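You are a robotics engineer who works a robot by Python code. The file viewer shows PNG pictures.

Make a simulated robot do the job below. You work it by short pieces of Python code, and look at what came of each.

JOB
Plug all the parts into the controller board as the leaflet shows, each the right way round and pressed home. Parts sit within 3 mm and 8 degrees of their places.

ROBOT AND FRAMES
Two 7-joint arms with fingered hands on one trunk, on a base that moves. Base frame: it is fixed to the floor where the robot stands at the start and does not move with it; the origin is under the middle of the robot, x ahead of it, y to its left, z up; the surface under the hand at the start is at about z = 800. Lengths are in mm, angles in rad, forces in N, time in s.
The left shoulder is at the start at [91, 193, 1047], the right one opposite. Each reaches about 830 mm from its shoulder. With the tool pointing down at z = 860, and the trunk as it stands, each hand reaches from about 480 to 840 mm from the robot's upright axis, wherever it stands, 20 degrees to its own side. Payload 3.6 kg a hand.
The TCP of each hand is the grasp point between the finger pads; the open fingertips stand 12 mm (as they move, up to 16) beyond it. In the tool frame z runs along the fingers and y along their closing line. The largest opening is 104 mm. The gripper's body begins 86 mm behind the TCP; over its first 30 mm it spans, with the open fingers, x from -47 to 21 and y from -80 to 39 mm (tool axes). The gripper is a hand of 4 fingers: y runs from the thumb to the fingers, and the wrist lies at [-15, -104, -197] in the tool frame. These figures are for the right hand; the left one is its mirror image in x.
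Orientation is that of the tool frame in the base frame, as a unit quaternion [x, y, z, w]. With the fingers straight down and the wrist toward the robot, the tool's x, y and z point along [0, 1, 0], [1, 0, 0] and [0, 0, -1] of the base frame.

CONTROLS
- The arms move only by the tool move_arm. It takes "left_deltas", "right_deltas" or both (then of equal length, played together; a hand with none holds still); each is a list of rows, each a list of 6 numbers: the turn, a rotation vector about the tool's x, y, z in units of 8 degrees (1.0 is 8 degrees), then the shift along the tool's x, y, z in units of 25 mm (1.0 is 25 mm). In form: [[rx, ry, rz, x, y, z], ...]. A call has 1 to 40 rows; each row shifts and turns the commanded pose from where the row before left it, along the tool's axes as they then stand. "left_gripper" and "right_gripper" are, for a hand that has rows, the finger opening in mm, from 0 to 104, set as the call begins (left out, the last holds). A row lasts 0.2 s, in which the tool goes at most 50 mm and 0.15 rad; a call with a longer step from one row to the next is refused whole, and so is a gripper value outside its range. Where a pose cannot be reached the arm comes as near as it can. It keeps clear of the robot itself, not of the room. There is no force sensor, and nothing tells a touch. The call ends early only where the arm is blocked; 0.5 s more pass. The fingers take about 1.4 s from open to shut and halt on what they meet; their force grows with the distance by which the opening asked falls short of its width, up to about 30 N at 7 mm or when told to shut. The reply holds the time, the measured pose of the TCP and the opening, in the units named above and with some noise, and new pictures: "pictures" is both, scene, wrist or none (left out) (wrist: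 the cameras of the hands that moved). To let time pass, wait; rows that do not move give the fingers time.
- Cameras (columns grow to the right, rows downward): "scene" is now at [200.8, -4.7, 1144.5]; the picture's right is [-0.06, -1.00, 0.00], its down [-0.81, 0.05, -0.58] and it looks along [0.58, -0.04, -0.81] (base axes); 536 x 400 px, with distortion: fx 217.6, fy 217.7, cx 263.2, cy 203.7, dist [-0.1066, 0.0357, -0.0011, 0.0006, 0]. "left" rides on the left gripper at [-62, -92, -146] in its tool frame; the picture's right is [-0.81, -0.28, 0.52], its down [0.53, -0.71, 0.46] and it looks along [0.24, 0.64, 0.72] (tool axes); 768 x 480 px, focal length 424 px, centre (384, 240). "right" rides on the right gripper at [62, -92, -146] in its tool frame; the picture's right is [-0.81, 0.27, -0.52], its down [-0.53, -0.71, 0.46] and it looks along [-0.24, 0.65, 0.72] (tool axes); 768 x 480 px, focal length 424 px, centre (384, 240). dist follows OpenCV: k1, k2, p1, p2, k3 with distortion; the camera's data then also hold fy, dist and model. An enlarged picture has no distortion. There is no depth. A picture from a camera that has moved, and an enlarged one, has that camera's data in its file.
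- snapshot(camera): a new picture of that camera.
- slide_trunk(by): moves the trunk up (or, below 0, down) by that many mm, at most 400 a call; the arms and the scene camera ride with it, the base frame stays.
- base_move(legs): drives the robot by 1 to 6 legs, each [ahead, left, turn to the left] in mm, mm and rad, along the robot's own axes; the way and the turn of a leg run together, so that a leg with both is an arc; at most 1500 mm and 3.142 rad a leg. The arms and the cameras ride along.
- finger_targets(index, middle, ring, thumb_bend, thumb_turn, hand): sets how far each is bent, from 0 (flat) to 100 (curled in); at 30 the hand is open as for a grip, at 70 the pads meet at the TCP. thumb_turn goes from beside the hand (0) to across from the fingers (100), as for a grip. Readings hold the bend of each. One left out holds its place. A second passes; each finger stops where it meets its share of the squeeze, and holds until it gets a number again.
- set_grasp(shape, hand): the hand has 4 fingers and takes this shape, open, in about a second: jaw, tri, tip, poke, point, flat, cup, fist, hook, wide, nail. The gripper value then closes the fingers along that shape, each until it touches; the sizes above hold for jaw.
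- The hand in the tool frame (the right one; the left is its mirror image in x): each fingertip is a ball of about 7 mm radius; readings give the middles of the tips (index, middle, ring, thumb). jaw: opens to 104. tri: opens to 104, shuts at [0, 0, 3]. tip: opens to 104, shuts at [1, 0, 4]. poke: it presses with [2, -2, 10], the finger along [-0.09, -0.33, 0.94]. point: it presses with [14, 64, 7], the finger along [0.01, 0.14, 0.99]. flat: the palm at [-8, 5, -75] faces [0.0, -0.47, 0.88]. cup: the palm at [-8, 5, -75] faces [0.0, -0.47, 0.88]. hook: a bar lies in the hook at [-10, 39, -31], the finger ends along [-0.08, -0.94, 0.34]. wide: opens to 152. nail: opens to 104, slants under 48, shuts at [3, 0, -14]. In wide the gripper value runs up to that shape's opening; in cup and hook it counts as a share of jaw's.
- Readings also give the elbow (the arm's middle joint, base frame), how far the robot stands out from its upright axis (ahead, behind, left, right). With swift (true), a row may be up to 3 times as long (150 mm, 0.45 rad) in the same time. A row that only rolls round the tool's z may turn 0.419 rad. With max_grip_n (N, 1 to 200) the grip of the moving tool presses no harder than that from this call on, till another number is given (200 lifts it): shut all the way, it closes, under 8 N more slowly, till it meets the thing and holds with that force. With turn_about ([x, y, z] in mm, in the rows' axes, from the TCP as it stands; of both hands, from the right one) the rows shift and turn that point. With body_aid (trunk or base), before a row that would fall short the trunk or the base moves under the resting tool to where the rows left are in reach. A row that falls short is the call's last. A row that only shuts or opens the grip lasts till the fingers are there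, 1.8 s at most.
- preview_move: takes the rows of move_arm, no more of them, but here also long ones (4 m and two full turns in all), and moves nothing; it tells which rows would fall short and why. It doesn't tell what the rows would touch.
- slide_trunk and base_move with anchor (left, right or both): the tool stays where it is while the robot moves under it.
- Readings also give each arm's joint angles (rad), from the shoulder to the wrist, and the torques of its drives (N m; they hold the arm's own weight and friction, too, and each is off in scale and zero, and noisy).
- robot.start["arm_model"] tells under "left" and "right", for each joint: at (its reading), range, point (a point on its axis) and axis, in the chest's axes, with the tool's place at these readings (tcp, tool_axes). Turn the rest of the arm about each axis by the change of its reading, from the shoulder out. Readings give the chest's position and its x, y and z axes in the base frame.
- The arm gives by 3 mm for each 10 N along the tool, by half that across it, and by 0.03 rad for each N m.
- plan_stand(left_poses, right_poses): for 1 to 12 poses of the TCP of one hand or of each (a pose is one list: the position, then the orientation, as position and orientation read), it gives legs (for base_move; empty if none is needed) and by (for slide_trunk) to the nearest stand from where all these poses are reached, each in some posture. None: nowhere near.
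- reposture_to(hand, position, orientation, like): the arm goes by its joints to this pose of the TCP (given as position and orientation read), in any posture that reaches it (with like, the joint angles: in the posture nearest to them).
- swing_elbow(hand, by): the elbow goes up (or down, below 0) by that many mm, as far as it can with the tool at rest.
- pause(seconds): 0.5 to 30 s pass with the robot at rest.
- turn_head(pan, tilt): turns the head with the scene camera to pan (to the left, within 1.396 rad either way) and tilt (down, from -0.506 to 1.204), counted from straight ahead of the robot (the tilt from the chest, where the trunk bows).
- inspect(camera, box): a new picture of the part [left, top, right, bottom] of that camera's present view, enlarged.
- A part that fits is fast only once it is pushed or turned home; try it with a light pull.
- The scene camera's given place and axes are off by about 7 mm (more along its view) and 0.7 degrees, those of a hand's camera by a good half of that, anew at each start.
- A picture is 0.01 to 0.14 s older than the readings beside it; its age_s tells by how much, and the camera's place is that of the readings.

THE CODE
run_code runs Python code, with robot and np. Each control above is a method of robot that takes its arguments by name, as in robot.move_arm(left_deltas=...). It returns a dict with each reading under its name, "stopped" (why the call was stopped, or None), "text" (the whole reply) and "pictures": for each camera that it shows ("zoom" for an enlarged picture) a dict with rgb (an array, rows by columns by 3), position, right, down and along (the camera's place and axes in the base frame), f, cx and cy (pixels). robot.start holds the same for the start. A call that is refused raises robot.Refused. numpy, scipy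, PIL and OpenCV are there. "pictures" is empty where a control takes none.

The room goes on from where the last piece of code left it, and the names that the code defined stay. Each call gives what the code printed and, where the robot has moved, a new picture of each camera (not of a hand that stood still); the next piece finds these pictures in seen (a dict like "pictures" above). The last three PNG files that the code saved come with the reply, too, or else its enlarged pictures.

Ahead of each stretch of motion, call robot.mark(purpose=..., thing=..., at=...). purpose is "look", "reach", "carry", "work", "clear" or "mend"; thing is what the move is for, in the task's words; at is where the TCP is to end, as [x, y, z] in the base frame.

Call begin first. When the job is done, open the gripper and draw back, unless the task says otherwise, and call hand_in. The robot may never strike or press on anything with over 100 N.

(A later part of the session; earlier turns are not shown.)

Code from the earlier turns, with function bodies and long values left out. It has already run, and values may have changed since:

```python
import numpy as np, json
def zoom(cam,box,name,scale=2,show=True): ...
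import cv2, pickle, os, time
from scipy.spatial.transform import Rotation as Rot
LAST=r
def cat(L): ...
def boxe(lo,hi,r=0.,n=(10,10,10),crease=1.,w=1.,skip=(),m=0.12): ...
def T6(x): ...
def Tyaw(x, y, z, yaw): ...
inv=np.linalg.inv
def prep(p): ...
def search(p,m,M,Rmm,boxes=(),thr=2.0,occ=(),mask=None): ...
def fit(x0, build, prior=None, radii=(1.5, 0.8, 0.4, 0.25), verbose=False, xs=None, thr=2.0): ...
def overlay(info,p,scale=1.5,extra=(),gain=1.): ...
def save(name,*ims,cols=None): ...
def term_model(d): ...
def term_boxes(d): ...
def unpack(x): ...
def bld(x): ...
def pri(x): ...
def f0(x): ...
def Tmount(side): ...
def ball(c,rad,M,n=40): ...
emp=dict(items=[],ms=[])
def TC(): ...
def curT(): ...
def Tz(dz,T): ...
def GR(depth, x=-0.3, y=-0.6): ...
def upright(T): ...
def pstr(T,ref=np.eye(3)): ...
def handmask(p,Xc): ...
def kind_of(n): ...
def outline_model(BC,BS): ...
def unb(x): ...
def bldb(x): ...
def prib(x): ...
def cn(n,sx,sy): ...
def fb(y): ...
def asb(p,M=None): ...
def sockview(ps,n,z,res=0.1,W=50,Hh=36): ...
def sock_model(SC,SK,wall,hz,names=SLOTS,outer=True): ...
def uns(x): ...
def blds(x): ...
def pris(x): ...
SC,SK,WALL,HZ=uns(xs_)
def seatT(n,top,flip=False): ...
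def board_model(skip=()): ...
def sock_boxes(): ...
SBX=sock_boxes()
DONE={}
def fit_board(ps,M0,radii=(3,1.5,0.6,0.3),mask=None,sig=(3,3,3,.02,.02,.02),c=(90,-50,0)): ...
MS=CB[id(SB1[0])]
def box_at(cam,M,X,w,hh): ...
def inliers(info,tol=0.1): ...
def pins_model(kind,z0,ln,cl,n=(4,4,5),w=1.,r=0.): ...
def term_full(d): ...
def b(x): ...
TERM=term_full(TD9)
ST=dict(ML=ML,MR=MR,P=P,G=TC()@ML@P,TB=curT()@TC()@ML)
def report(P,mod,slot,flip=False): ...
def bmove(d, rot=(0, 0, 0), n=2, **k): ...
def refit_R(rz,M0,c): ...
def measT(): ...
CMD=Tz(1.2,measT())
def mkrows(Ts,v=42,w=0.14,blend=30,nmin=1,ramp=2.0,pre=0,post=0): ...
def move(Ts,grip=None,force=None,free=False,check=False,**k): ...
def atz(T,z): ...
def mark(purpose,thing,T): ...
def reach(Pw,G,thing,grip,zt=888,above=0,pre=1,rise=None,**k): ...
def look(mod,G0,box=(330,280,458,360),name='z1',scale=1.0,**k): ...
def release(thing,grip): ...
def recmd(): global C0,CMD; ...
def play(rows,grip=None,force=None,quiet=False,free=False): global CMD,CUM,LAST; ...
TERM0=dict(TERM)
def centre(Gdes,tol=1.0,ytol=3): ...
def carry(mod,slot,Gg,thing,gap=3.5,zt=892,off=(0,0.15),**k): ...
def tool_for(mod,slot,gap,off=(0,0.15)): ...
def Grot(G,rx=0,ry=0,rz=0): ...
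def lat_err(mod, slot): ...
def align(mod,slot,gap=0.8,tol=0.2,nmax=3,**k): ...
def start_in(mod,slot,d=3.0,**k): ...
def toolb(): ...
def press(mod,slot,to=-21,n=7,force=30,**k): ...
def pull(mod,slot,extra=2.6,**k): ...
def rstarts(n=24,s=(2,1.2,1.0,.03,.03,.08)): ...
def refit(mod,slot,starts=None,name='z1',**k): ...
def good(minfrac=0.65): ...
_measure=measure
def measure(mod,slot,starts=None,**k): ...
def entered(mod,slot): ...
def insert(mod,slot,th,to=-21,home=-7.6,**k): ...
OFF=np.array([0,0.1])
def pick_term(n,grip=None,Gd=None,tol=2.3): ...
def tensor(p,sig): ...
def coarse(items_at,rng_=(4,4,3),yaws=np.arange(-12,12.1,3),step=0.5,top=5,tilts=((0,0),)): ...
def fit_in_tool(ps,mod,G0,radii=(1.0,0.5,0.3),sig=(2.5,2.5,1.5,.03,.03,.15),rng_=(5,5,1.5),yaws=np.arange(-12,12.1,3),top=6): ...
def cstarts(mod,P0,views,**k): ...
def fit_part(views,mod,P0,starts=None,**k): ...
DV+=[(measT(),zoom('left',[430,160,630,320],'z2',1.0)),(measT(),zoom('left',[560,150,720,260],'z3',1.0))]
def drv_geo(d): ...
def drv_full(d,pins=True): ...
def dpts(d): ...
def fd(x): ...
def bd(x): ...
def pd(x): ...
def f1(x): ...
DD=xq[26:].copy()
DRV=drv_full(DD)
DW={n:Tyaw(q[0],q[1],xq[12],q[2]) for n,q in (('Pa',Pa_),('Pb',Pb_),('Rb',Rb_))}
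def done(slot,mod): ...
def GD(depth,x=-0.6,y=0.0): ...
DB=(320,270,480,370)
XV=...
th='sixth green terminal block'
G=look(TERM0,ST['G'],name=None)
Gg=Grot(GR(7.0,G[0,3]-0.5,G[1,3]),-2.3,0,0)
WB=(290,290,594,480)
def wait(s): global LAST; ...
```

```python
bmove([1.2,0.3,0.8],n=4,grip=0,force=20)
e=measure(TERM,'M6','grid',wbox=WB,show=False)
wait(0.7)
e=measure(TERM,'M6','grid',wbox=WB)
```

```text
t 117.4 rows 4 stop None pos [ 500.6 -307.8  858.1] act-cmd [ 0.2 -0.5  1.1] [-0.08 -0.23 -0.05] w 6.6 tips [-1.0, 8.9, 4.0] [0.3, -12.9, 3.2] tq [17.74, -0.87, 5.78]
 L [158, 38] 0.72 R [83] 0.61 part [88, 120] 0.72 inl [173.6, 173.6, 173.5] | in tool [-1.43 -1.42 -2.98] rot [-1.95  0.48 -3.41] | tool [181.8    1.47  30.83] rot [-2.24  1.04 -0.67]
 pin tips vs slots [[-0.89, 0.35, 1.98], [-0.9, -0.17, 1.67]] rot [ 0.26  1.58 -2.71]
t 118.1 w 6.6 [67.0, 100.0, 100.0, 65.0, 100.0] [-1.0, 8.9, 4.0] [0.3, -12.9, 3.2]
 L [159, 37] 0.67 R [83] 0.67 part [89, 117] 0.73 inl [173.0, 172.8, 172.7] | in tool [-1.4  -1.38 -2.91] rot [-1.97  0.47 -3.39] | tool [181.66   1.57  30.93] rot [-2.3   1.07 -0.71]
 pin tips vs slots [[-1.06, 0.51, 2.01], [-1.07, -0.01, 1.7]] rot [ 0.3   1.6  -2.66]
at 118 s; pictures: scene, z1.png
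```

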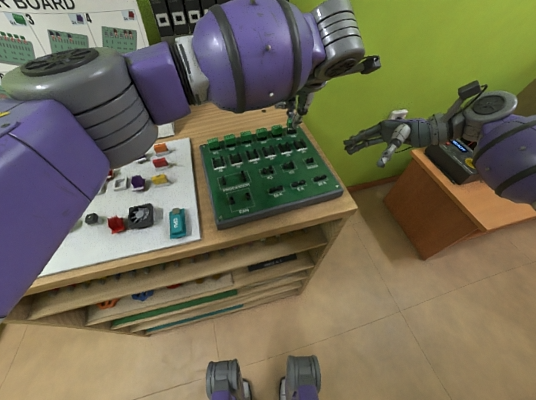

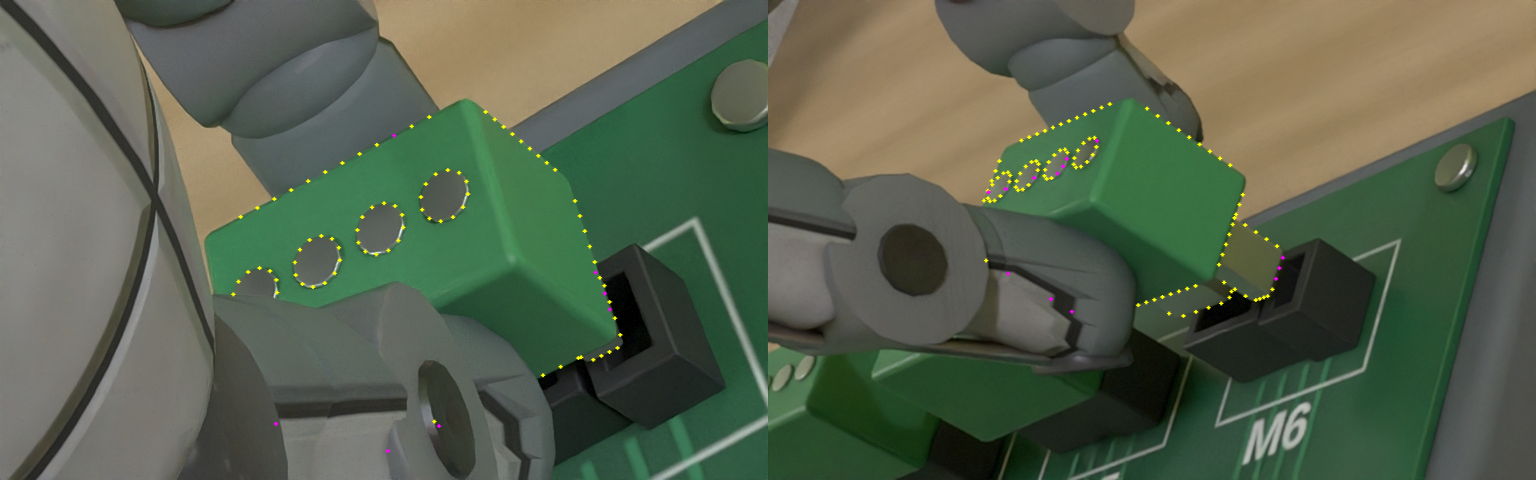

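```python
def align(mod,slot,gap=0.8,tol=0.2,nmax=3,**k):
    for i in range(nmax):
        le=lat_err(mod,slot); gp=ST['e'][:,2].min(); tilt=np.degrees(np.abs(Rot.from_matrix(ST['P'][:3,:3]).as_rotvec()[:2]).max())
        if le<tol and gp<1.6 and tilt<1.2: return True
        g_=gap if le<1.5 else gap+0.5
        if i>0: g_=min(max(gp-0.3,0.55),g_)
        G0=ST['G'].copy(); move([tool_for(mod,slot,g_,OFF)],v=3,w=0.07,ramp=1,post=0); measure(mod,slot,**k)
        D=inv(G0)@ST['G']
        if np.degrees(abs(Rot.from_matrix(D[:3,:3]).as_rotvec()[2]))>2 and lat_err(mod,slot)>tol: print('part moved in the pinch'); return False
    return lat_err(mod,slot)<tol+0.05 and ST['e'][:,2].min()<1.6
ok=insert(TERM,'M6',th,wbox=WB)
```

```text
t 118.8 rows 2 stop None pos [ 501.3 -308.   856.2] act-cmd [ 1.1 -0.4  0.3] [-0.15  0.05 -0.03] w 6.6 tips [-1.0, 8.9, 4.0] [0.3, -12.9, 3.2] tq [16.91, -1.12, 5.77]
 L [151, 40] 0.65 R [79] 0.65 part [88, 119] 0.74 inl [173.1, 172.8, 172.7] | in tool [-1.36 -1.29 -2.77] rot [-1.97  0.47 -3.49] | tool [182.19   1.94  30.08] rot [-1.73 -0.69 -3.31]
 pin tips vs slots [[0.14, 0.66, 0.95], [0.14, 0.63, 0.99]] rot [-0.23 -0.22 -0.18]
t 119.4 rows 1 stop None pos [ 500.8 -308.6  855.2] act-cmd [ 1.2 -1.1 -0.4] [ 0.11  0.1  -0.26] w 6.6 tips [-1.0, 8.9, 4.0] [0.3, -12.9, 3.2] tq [17.78, -1.03, 5.78]
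 L [160, 37] 0.71 R [75] 0.54 part [86, 106] 0.71 inl [162.0, 161.4, 161.2] | in tool [-1.29 -1.23 -2.78] rot [-1.88 -0.28 -3.47] | tool [181.88   1.34  29.28] rot [-1.96 -0.18 -3.32]
 pin tips vs slots [[-0.12, 0.23, 0.12], [-0.12, 0.2, 0.21]] rot [ 0.09 -0.46 -0.16]
t 120.3 rows 3 stop None pos [ 500.2 -308.3  852.6] act-cmd [ 0.8 -0.8  0.2] [-0.02 -0.05 -0.22] w 6.6 tips [-1.0, 10.4, 3.8] [-0.1, -12.7, 1.9] tq [15.59, -0.4, 5.01]
 L [159, 40] 0.73 R [75] 0.46 part [77, 102] 0.71 inl [151.1, 150.8, 150.7] | in tool [-1.24 -1.14 -3.03] rot [-1.64 -0.51 -3.44] | tool [181.87   1.17  27.27] rot [-1.94 -0.22 -3.34]
 pin tips vs slots [[-0.07, 0.24, -1.65], [-0.07, 0.22, -1.51]] rot [ 0.33 -0.72 -0.11]
t 122.0 rows 7 stop None pos [ 500. -307.  846.] act-cmd [ 0.7  0.6 11.5] [-0.27 -0.4  -0.23] w 5.6 tips [-1.0, 10.4, 3.8] [0.1, -12.2, 2.0] tq [4.88, 0.02, -0.15]
 L [135, 15] 0.68 R [46] 0.65 part [77, 84] 0.71 inl [133.6, 133.4, 45.2] | in tool [-1.38 -0.45 -4.32] rot [-2.7   0.05 -2.55] | tool [181.94   0.92  19.53] rot [-2.41 -0.53 -3.34]
 pin tips vs slots [[-0.01, 0.3, -8.07], [-0.01, 0.45, -7.97]] rot [-0.28 -0.5   0.78]
 deflection 11.4
t 122.8 rows 3 stop None pos [ 500.3 -307.9  846.5] act-cmd [ 0.8 -0.1 -1.9] [ 0.11 -0.   -0.19] w 4.9 tips [-1.0, 10.4, 3.8] [0.1, -12.2, 2.0] tq [18.02, -1.62, 6.03]
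 L [137, 17] 0.67 R [41] 0.67 part [75, 83] 0.7 inl [132.8, 132.4, 132.2] | in tool [-1.34 -0.62 -3.08] rot [-2.37 -0.12 -2.49] | tool [182.02   0.99  20.86] rot [-1.91 -0.15 -3.38]
 pin tips vs slots [[-0.02, 0.2, -7.97], [-0.02, 0.37, -7.92]] rot [-0.46 -0.3   0.88]
 pull: deflection -1.3 part rose 0.07
HOME
at 123 s; pictures: scene, left, z1.png
```

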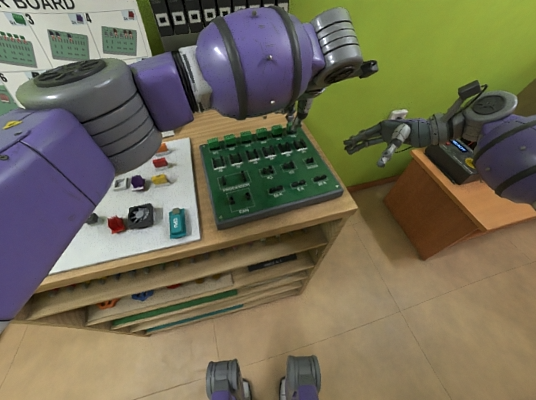

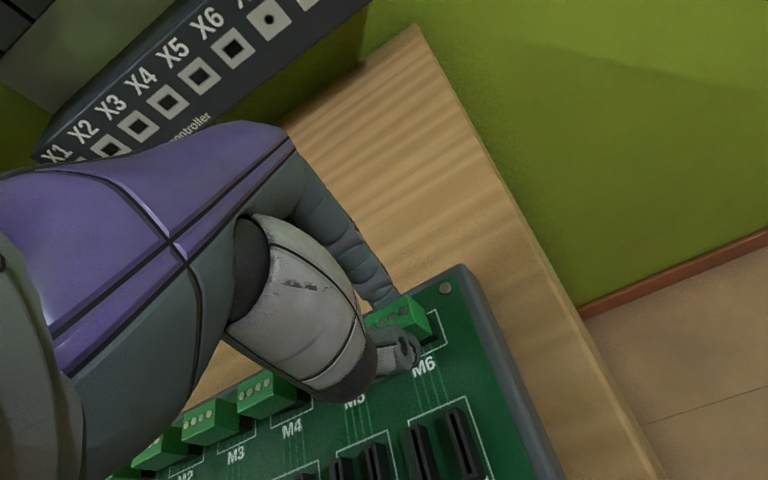

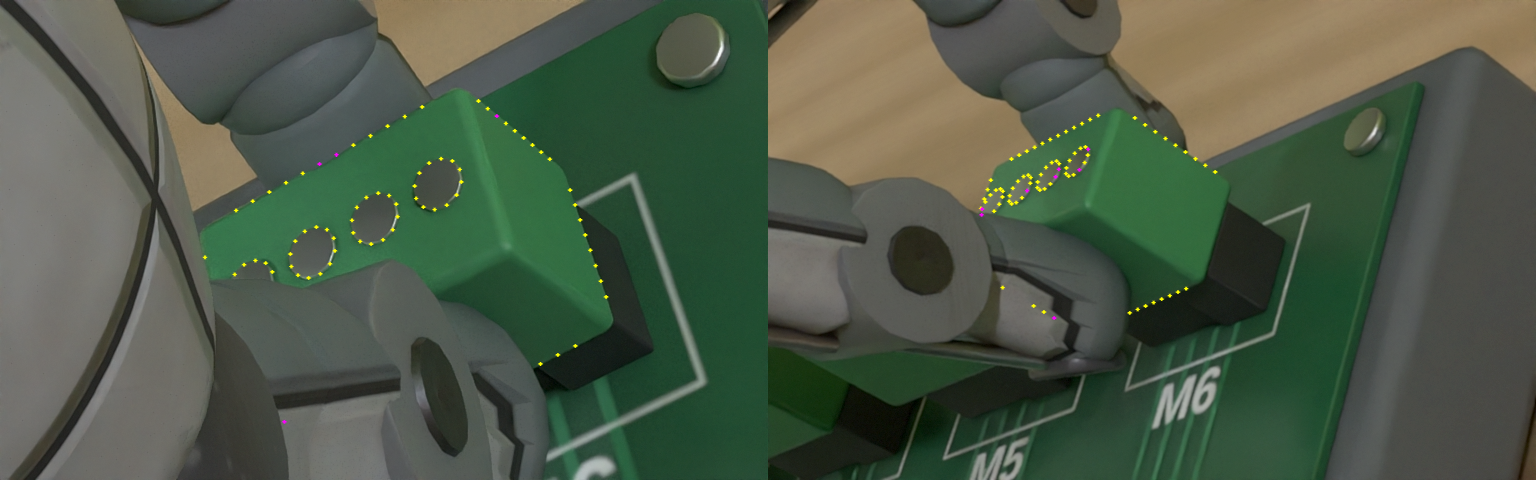

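```python
def fit_world(views,mod,W0,rng_=(5,5,0.5),yaws=np.arange(-8,8.1,2),zs=0.6,top=6):
    def b(x): return [dict(p=p,m=mod['m'],boxes=mod['boxes'],M=inv(T@TC())@W0@T6(x)) for T,p in views]
    R=[]
    for st in coarse(b,rng_,yaws,top=top):
        x,sd,info=fit(st,b,lambda x:x/np.array([5,5,zs,.005,.005,.2]),radii=(1.0,0.5,0.3),xs=np.array([1,1,1,.05,.05,.05])); R.append((inliers(info),x,info))
    sc,x,info=max(R,key=lambda a:a[0]); W=upright(W0@T6(x)); print(W[:3,3],round(np.degrees(np.arctan2(W[1,1],W[0,1])),1),round(sc,1),info['n']); return W,info
W,inf=fit_world([XV[2]],DRV,Tyaw(534,44,835,-19)); DW['Pc']=W
W2,inf2=fit_world([XV[0]],DRV,Tyaw(534,44,835,-19))
save('z2',overlay(inf,XV[2][1],1,gain=1.4),overlay(inf2,XV[0][1],1,gain=1.4))
done('M6',TERM); release('sixth green terminal block',31)
th='first purple driver'; Gd=GD(4.2,-0.6,-0.3)
reach(DW['Pb'],Gd,th,None,pre=0)
G=look(DRV,inv(measT())@DW['Pb'],box=DB,scale=1.2)
```

```text
[532.28  48.12 836.1 ] -18.4 98.0 [119]
[532.44  49.3  835.22] -18.7 93.0 [127]
t 127.3 rows 13 stop None pos [618.9  28.4 834.1] act-cmd [ 0.3 -1.3 -0.5] [ 0.05 -0.04 -0.34] w 32.3 tips [-0.1, 23.0, 4.0] [-0.3, -23.6, 3.0] tq [12.79, 1.9, 6.72]
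 part in tool [-0.51 -2.23 -0.81] rot [-0.11  0.05  0.39] n [97] 0.34 inl 79.4 world [616.67  28.07 834.92] rot [  0.03   0.13 -93.88]
at 127 s; pictures: scene, left, z2.png, z1.png
```

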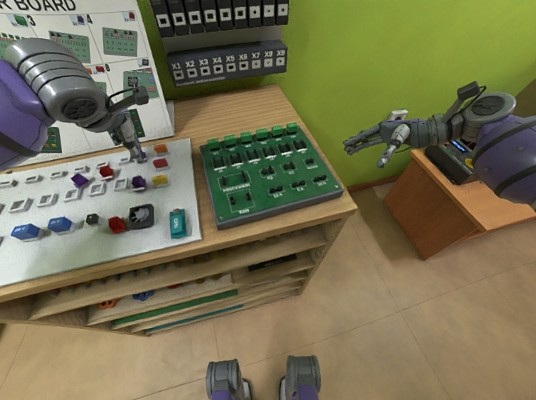

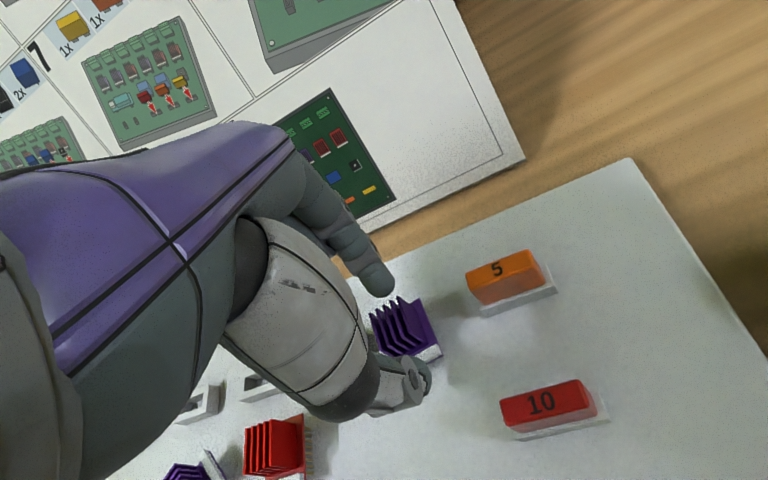

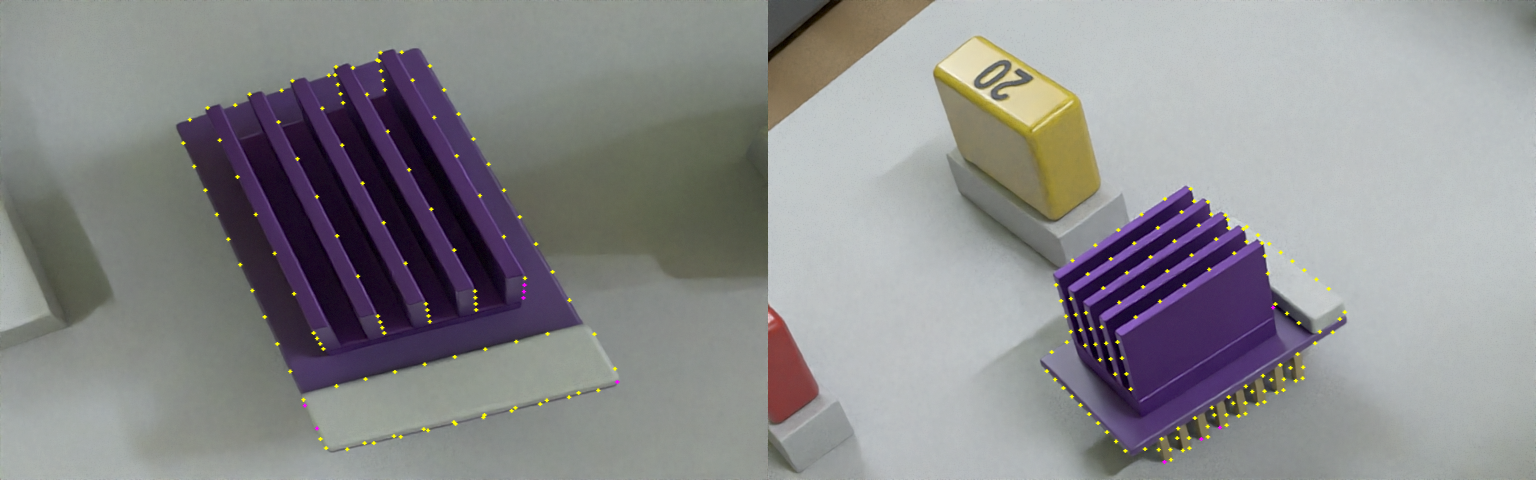

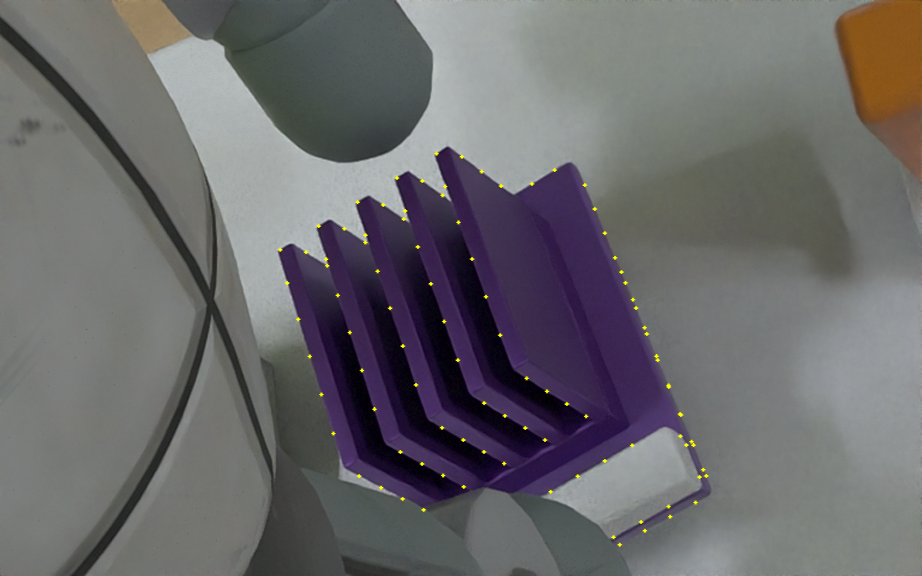

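```python
XV+=[(measT(),zoom('left',[448,235,576,325],'a',show=False)),(measT(),zoom('left',[490,365,618,445],'a',show=False))]
play([[0]*6],grip=0,force=7)
G=look(DRV,ST['G'],box=DB,name=None); assert 11<LAST['left_gripper_width']<20
Gg=Grot(GR(7.0,G[0,3],G[1,3]+0.4),-2,0,-0.5); Gg[2,3]=G[2,3]+0.3
carry(DRV,'J1',Gg,th+' to J1',gap=4,grip=0,force=20,zt=889)
WB=(384,200,768,480); DB=(330,280,474,370)
e=_measure(DRV,'J1','grid',wbox=WB,lbox=DB)
```

```text
t 128.8 rows 1 stop None pos [619.   28.  834.5] act-cmd [ 0.2 -1.4  0. ] [ 0.05 -0.06 -0.28] w 16.9 tips [-0.7, 14.3, 4.1] [-0.2, -15.0, 2.9] tq [12.51, 1.58, 6.87]
 part in tool [-0.5  -1.77 -1.06] rot [-0.92 -0.17  0.6 ] n [80] 0.46 inl 60.9 world [617.18  27.66 835.58] rot [ -0.75   0.62 -93.65]
t 131.1 rows 9 stop None pos [ 492.3 -119.6  864.2] act-cmd [-0.7 -0.7  0.7] [-0.05 -0.1  -0.12] w 14.4 tips [-0.4, 14.0, 4.2] [-2.0, -13.6, 1.5] tq [13.77, -0.24, 6.45]
 L [514, 58] 0.67 R [196] 0.92 part [78, 145] 0.8 inl [149.2, 144.1, 131.5] | in tool [-0.56 -1.14 -0.27] rot [-1.59 -0.43  1.02] | tool [  0.42 -47.94  36.78] rot [-2.09 -0.13 -0.42]
 pin tips vs slots [[1.35, -0.44, 3.23], [1.35, -0.02, 3.41]] rot [ 0.5  -0.59  1.43]
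at 131 s; pictures: scene, left, z1.png
```

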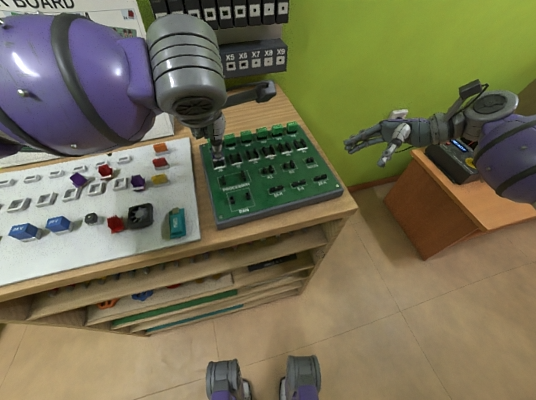

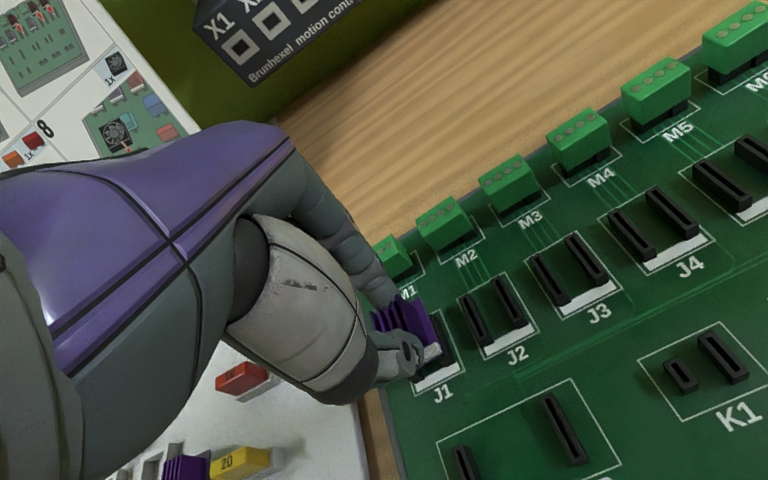

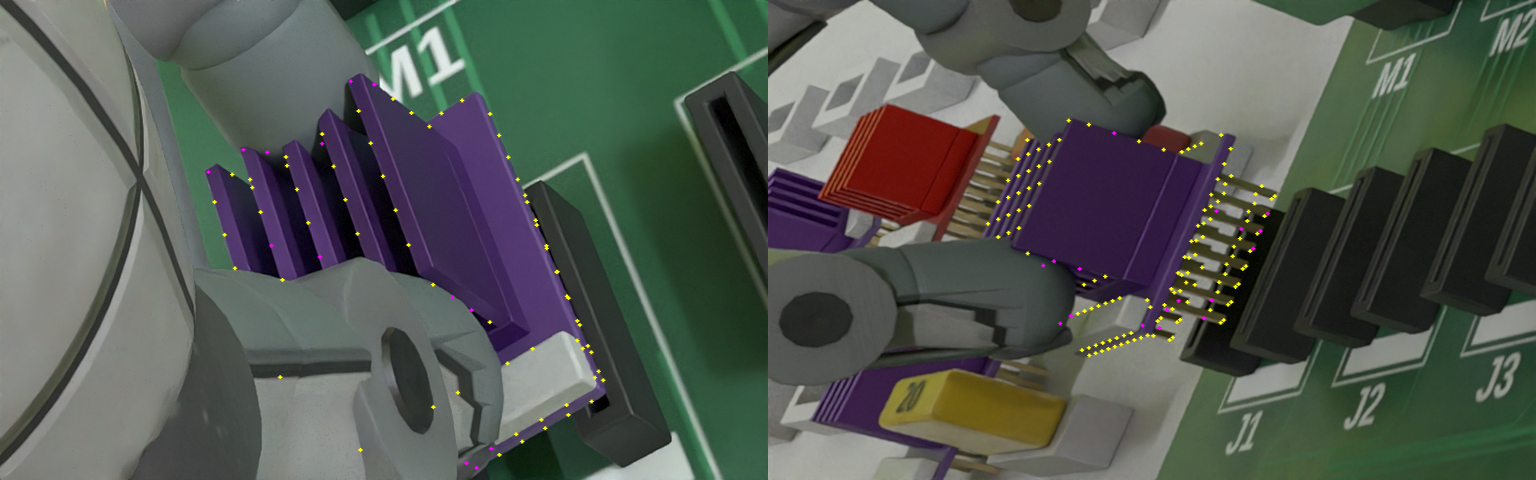

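```python
def drv_full(d,pins=True):
    pcb,bar,base,fins=drv_geo(d); H=d[3]; by=d[15] if len(d)>15 else 0.
    bar=([bar[0][0],bar[0][1]+by,bar[0][2]],bar[1])
    ms=[boxe(*pcb,0.25,n=(12,14,0),crease=0,m=0.06),boxe(*bar,0.5,n=(8,3,1),crease=0,skip=('bottom',),w=0.7)]
    for i,f in enumerate(fins): ms.append(boxe(*f,0.2,n=(1,6,6) if i in (0,4) else (1,4,3),crease=0,skip=('bottom',),w=1 if i in (0,4) else 0.7,m=0.12))
    bx=[]; pw,pp,pl=d[12:15]
    for sx in (-8.44,8.44):
        for j in range(8):
            cy=(j-3.5)*pp; b=([sx-pw/2,cy-pw/2,-H-pl],[sx+pw/2,cy+pw/2,-H]); bx.append(b); ms.append(boxe(*b,0.,n=(1,1,2),crease=0,m=0.25,w=0.7))
    return dict(m=cat(ms),boxes=bx+[pcb,bar,base]+fins,H=H,W=d[5],pin=pl,solid=[pcb,bar,([base[0][0],base[0][1],base[0][2]],[base[1][0],base[1][1],0])])
lone=[]
for (T,p),Ws in ((DV[0],[DW['Pa']]),(DV[1],[DW['Pb']]),(DV[2],[DW['Pb']]),(DV[3],[DW['Pb']]),(XV[2],[W]),(XV[0],[W2])):
    Wf,inf=fit_world([(T,p)],DRV,Ws[0],rng_=(3,3,0.5),yaws=[0]); lone.append((p,inf['items'][0]['M']))
d0=np.r_[DD,0.1]; Pq=ST['P'].copy(); ob=SBX+[b for n,bx in DONE.items() for b in bx]
def bj(x):
    mod=drv_full(x[:16]); Pp=Pq@T6(x[16:22])
    out=[dict(p=p,m=mod['m'],M=M@Pp,boxes=mod['boxes'],mask=k,occ=[(inv(M),ob)]) for p,M,k in [(ST['lh'],ST['ML'],handmask),(ST['rz'],ST['MR'],None)]]
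    for i,(p,M) in enumerate(lone): out.append(dict(p=p,m=mod['m'],M=M@T6(x[22+6*i:28+6*i]),boxes=mod['boxes']))
    return out
t=time.time(); x,sd,inf=fit(np.r_[d0,np.zeros(6+6*len(lone))],bj,lambda x:np.r_[(x[:16]-d0)/np.r_[[0.3]*12,.1,.05,.1,.2],(x[22:].reshape(-1,6)/[1,1,1,.004,.004,.02]).ravel()],radii=(0.5,0.35,0.25),verbose=True)
print(time.time()-t,x[:16],'\n',sd[:16]); DD=x[:16].copy(); DRV=drv_full(DD); ST['P']=Pq@T6(x[16:22]); report(ST['P'],DRV,'J1')
save('z1',overlay(inf,ST['lh'],1.0,gain=1.4),overlay(inf,ST['rz'],1.0,gain=1.4),overlay(inf,lone[0][0],1,gain=1.4),overlay(inf,lone[5][0],1,gain=1.4),cols=2)
sz=zoom('scene',box_at('scene',MS,[0,-48,15],88,66),'a',show=False)
MS,sd,iS=fit_board([sz],MS,radii=(3,1.5,0.7,0.4),sig=(1,1,1,.001,.001,.001),c=(0,-48,0)); print(iS['n'],iS['rms'])
def wire(boxes):
    L=[]
    for lo,hi in boxes:
        for z in (lo[2],hi[2]): L.append([[lo[0],lo[1],z],[hi[0],lo[1],z],[hi[0],hi[1],z],[lo[0],hi[1],z],[lo[0],lo[1],z]])
    return L
im=overlay(emp,sz,4,[(MS@ST['P'],wire([DRV['solid'][0],DRV['boxes'][0],DRV['boxes'][8]]),(255,255,0))],gain=1.4); save('z2',im[400:1200,600:1600])
```

```text
[610.31 160.81 835.11] 118.0 84.0 [112]
[616.32  29.78 834.66] -4.0 46.2 [65]
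[616.91  29.13 834.96] -4.0 86.2 [106]
[616.88  29.17 835.03] -4.0 79.9 [100]
[532.27  48.12 836.12] -18.4 98.0 [119]
[532.44  49.3  835.22] -18.7 92.6 [127]
0.5 [76, 139, 106, 70, 104, 100, 120, 120] 0.58
0.35 [74, 137, 106, 70, 104, 98, 120, 119] 0.47
0.25 [71, 137, 106, 70, 104, 98, 118, 119] 0.42
14.23403263092041 [22.69 29.64  1.5  17.81 15.85 18.79  1.46  1.4   3.01  4.39  2.97 22.75  1.03  2.68  8.01 -0.03] 
 [0.03 0.04 0.05 0.02 0.02 0.02 0.02 0.02 0.3  0.03 0.1  0.07 0.02 0.01 0.03 0.05]
 pin tips vs slots [[1.31, -0.45, 3.13], [1.3, -0.04, 3.28]] rot [ 0.33 -0.5   1.4 ]
[381] 0.5173651213498134
at 131 s; pictures: z1.png, z2.png
```

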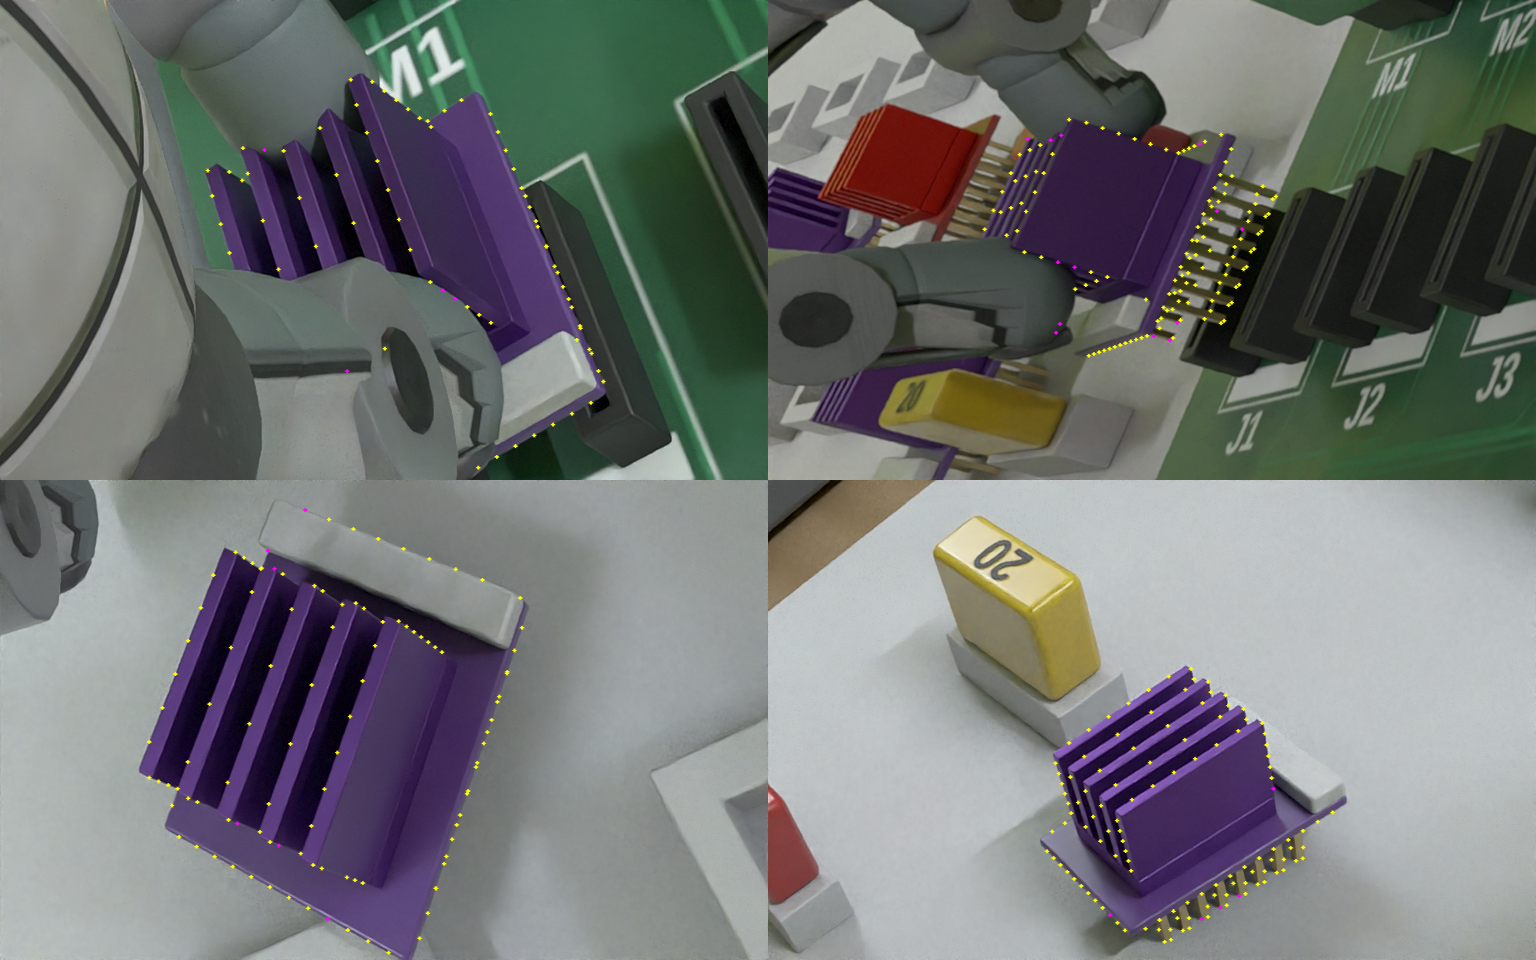

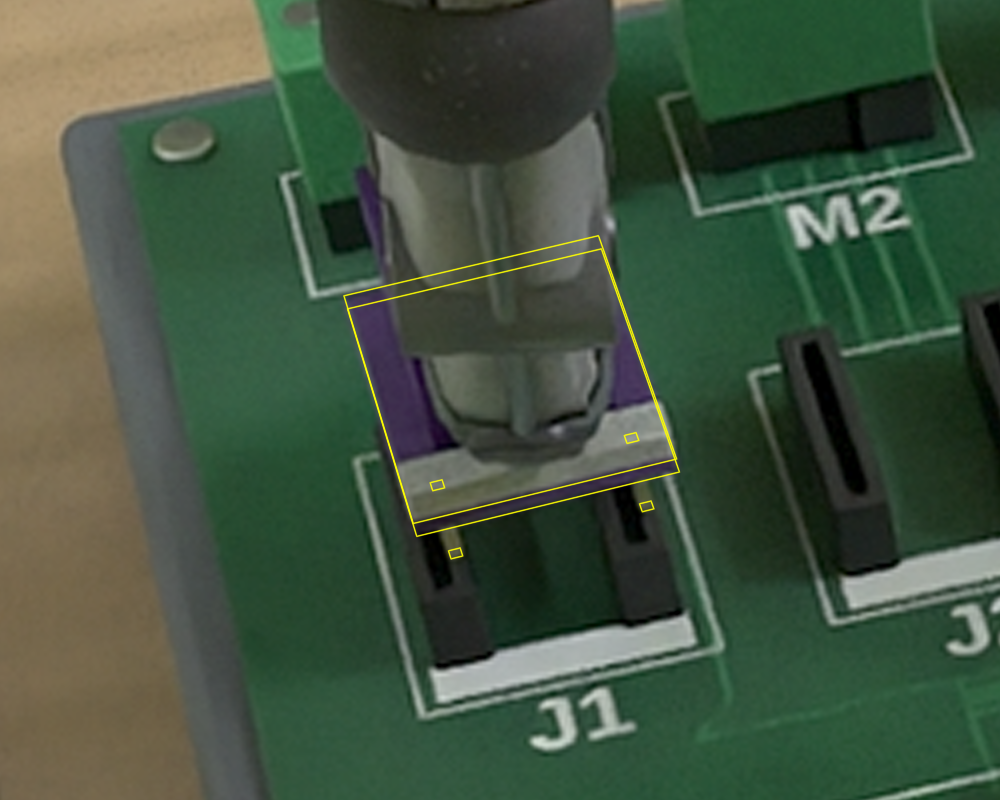

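```python
def GD(depth,x=-0.6,y=0.0): return GR(depth,x,y-DD[6])
ST['G']=TC()@ST['ML']@ST['P']; ST['e']=report(ST['P'],DRV,'J1'); OFF=np.array([0,0.05])
def good(minfrac=0.6): return ST['inf']['scores'][0]>minfrac*sum(ST['inf']['n']) and ST['inf']['rms']<0.9
ok=insert(DRV,'J1',th,wbox=WB,lbox=DB,radii=(1.2,0.6,0.35,0.25))
```

```text
pin tips vs slots [[1.31, -0.45, 3.13], [1.3, -0.04, 3.28]] rot [ 0.33 -0.5   1.4 ]
t 131.9 rows 2 stop None pos [ 493.  -118.7  861.8] act-cmd [-0.5 -0.7  0.1] [-0.02 -0.1  -0.02] w 14.4 tips [-0.4, 14.0, 4.2] [0.2, -13.3, 2.2] tq [13.91, 0.65, 6.37]
 L [506, 60] 0.69 R [205] 0.91 part [70, 151] 0.68 inl [150.7, 104.9, 90.9] | in tool [-0.04 -0.9  -0.3 ] rot [-2.01 -0.71 -0.6 ] | tool [ -0.29 -46.4   34.15] rot [-1.81  0.26  0.98]
 pin tips vs slots [[0.03, 1.45, 0.49], [0.02, 0.98, 0.61]] rot [-0.21 -0.42 -1.59]
t 132.6 rows 2 stop None pos [ 493.  -117.9  861.5] act-cmd [ 0.8 -0.  -0.3] [ 0.19 -0.1   0.05] w 14.4 tips [-0.4, 14.0, 4.2] [0.2, -13.3, 2.2] tq [14.76, -0.22, 6.1]
 L [511, 65] 0.65 R [193] 0.89 part [72, 142] 0.66 inl [148.7, 148.4, 131.2] | in tool [ 0.07 -0.9  -0.2 ] rot [-2.01 -2.68 -0.69] | tool [ -0.8  -47.26  34.52] rot [-2.05  0.96 -0.78]
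 pin tips vs slots [[0.02, 0.47, 0.57], [0.01, 0.49, 1.08]] rot [ 0.06 -1.71  0.06]
t 133.2 rows 2 stop None pos [ 492.  -118.6  860.9] act-cmd [ 0.3 -0.1 -0.6] [-0.27 -0.14  0.28] w 14.4 tips [-0.4, 14.0, 4.2] [0.2, -13.3, 2.2] tq [14.82, -0.2, 6.18]
 L [500, 64] 0.66 R [207] 0.9 part [72, 137] 0.58 inl [149.6, 149.0, 106.9] | in tool [ 0.02 -0.9  -0.31] rot [-2.11 -1.14 -0.76] | tool [  0.44 -47.98  34.34] rot [-2.04  2.25 -0.74]
 pin tips vs slots [[0.05, -0.31, 0.91], [0.05, -0.31, 0.58]] rot [-0.07  1.11  0.  ]
not aligned
at 133 s; pictures: scene, z1.png
```

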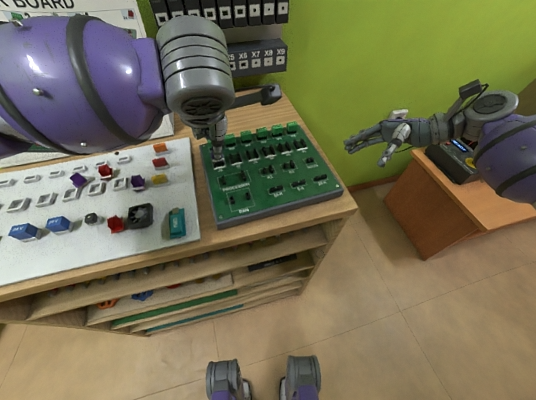

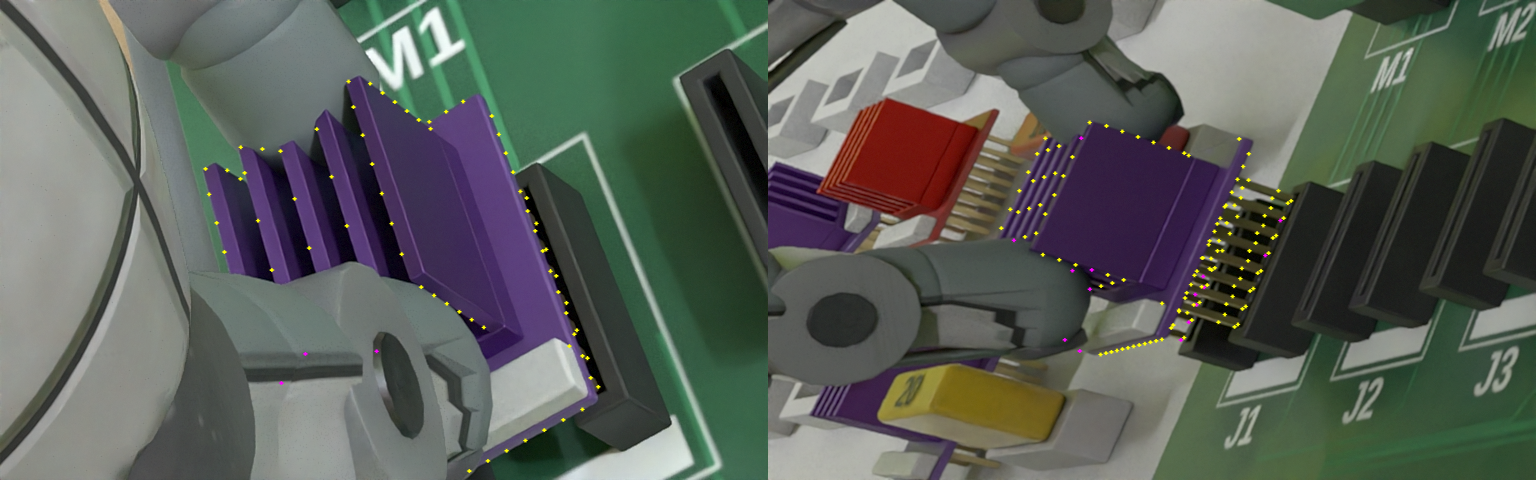

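```python
def lean(mod):
    # how far the pinch stands beside the pins (from the part's tilt about the pinch line)
    ry=Rot.from_matrix(ST['P'][:3,:3]).as_rotvec()[1]; return ry*(mod['H']+mod['pin']-5)
def start_in(mod,slot,d=3.0,**k):
    e=ST['e']; gp=e[:,2].mean(); ST['z0']=toolb()[2,3]-gp; ST['cz']=-d
    c=OFF-e[:,:2].mean(0); c[0]-=0.7*lean(mod); ST['uv0']=toolb()[:2,3]+c
    bmove(np.r_[c,-gp-d],n=3); return measure(mod,slot,**k)
def finish(mod,slot,th,to=-21,home=-7.6,**k):
    mark('work',th+' into '+slot,Tz(-9,CMD)); start_in(mod,slot,**k)
    if not entered(mod,slot): print('not entered'); return False
    e=press(mod,slot,to=to,**k)
    if e[:,2].max()>home: print('not home'); return False
    e=pull(mod,slot,**k); print('HOME' if e[:,2].max()<home else 'came loose'); return e[:,2].max()<home
KD=dict(wbox=WB,lbox=DB,radii=(1.2,0.6,0.35,0.25))
ok=finish(DRV,'J1',th,**KD)
```

```text
t 134.1 rows 3 stop None pos [ 492.5 -118.8  859.7] act-cmd [ 0.4 -0.5  1.9] [-0.34 -0.31  0.21] w 14.4 tips [-0.4, 14.0, 4.2] [0.2, -13.3, 2.2] tq [12.2, 1.05, 5.11]
 L [491, 61] 0.66 R [191] 0.92 part [63, 105] 0.57 inl [127.9, 127.8, 85.0] | in tool [ 0.11 -0.88 -0.6 ] rot [-2.29 -1.13 -1.2 ] | tool [  0.54 -47.15  32.51] rot [-2.3   2.23 -0.77]
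 pin tips vs slots [[0.07, 0.63, -0.62], [0.07, 0.5, -0.95]] rot [-0.01  1.1  -0.41]
not entered
at 134 s; pictures: scene, z1.png
```

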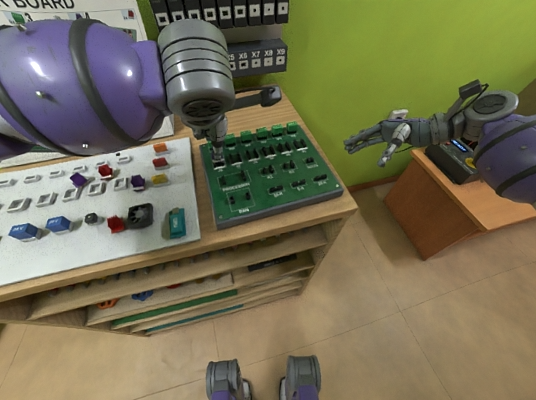

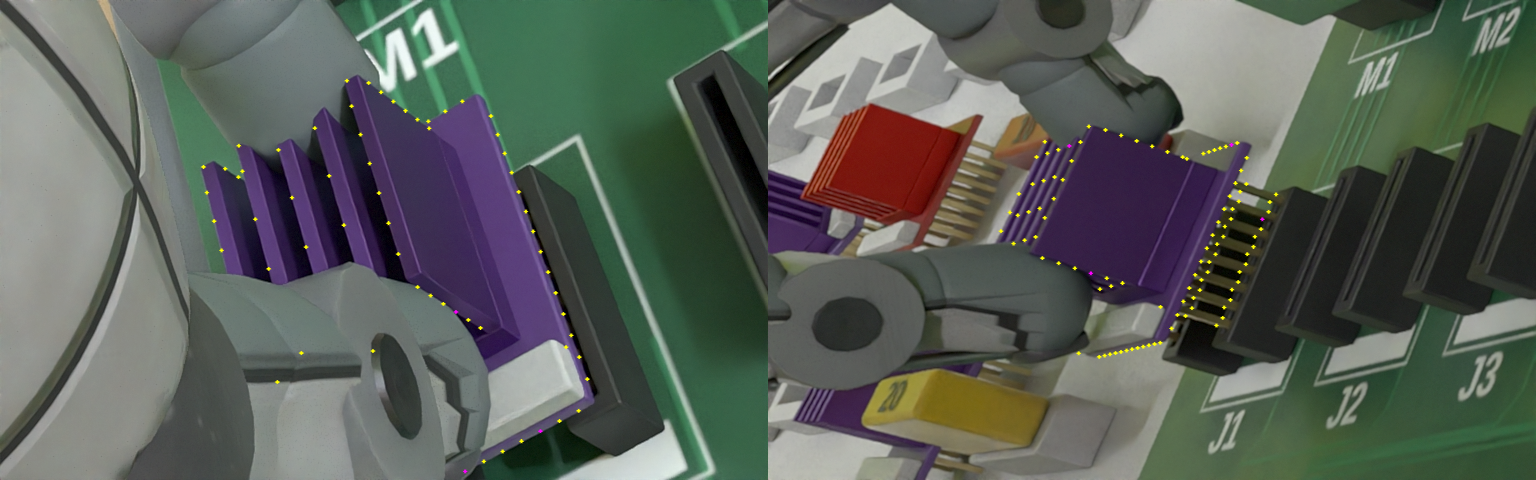

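```python
bmove([-0.3,-0.5,-2.5],n=3); ST['cz']-=2.5
e=measure(DRV,'J1',**KD)
```

```text
t 135.0 rows 3 stop None pos [ 492.4 -118.9  857.8] act-cmd [ 0.7 -1.   2.6] [-0.47 -0.41  0.17] w 13.8 tips [-1.2, 14.3, 3.8] [0.1, -12.8, 3.3] tq [11.19, -0.29, 4.05]
 L [480, 59] 0.66 R [198] 0.91 part [63, 94] 0.57 inl [122.3, 80.2, 77.0] | in tool [-0.51 -1.04 -0.77] rot [-2.27  0.33 -1.41] | tool [  0.48 -47.31  31.36] rot [-2.41  2.12 -0.79]
 pin tips vs slots [[0.04, 0.4, -1.43], [0.02, 0.23, -2.15]] rot [ 0.12  2.46 -0.57]
at 135 s; pictures: scene, z1.png
```

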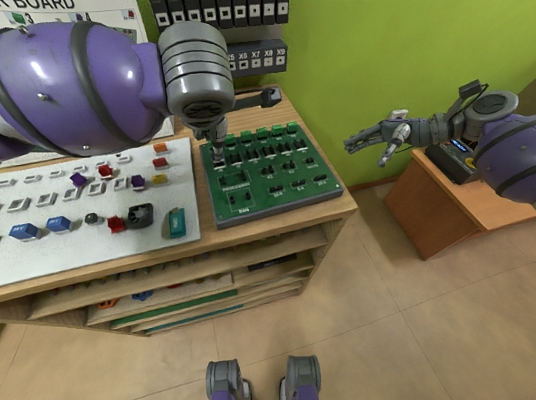

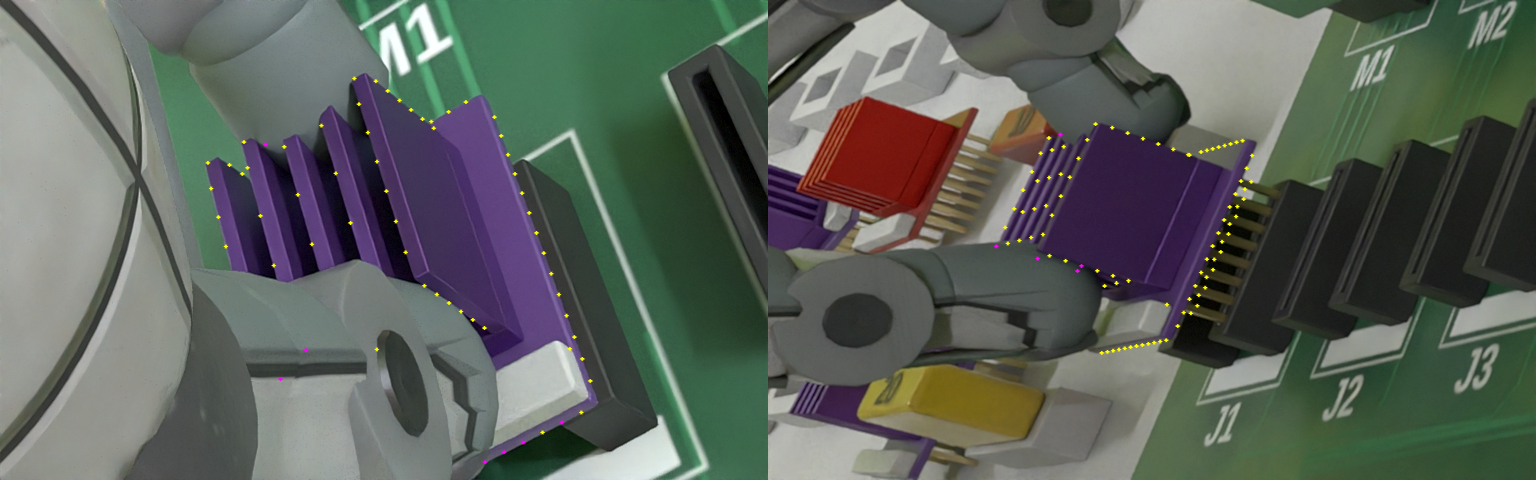

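```python
def press(mod,slot,to=-21,n=7,force=30,**k):
    c=np.array([-lean(mod),0.5*(OFF[1]-ST['e'][:,1].mean())]).clip(-1.2,1.2); dz=to-ST['cz']; ST['cz']=to
    Rb=toolb()[:3,:3]; rows=[np.r_[0,0,0,Rb.T@np.r_[c*(0.5 if i<2 else 0),dz/n]/25].tolist() for i in range(n)]
    play(rows,grip=0,force=force); Pg=seatT(slot,HZ+mod['H']+0.1)
    e=measure(mod,slot,P0=Pg,starts=[(0,0,z,0,a,0) for z in (0,1.2,2.5,4) for a in (0,0.04,-0.04)],**k); print(' deflection',round(toolb()[2,3]-ST['z0']-ST['cz'],1)); return e
e=press(DRV,'J1',**KD)
```

```text
t 136.7 rows 7 stop None pos [ 492.2 -118.4  851. ] act-cmd [ 0.6 -1.6 11.3] [-0.57 -0.78  0.15] w 13.5 tips [-1.2, 14.3, 3.8] [0.4, -12.5, 2.2] tq [2.9, 0.82, -1.34]
 L [442, 63] 0.66 R [212] 0.91 part [64, 72] 0.65 inl [110.4, 110.3, 110.2] | in tool [-0.03 -0.27 -1.96] rot [-2.89 -2.01 -0.75] | tool [ -0.09 -48.03  24.14] rot [-2.81  2.05 -0.79]
 pin tips vs slots [[0.1, 0.18, -7.79], [0.1, 0.19, -7.8]] rot [-0.08  0.04  0.05]
 deflection 11.5
at 137 s; pictures: scene, left, z1.png
```

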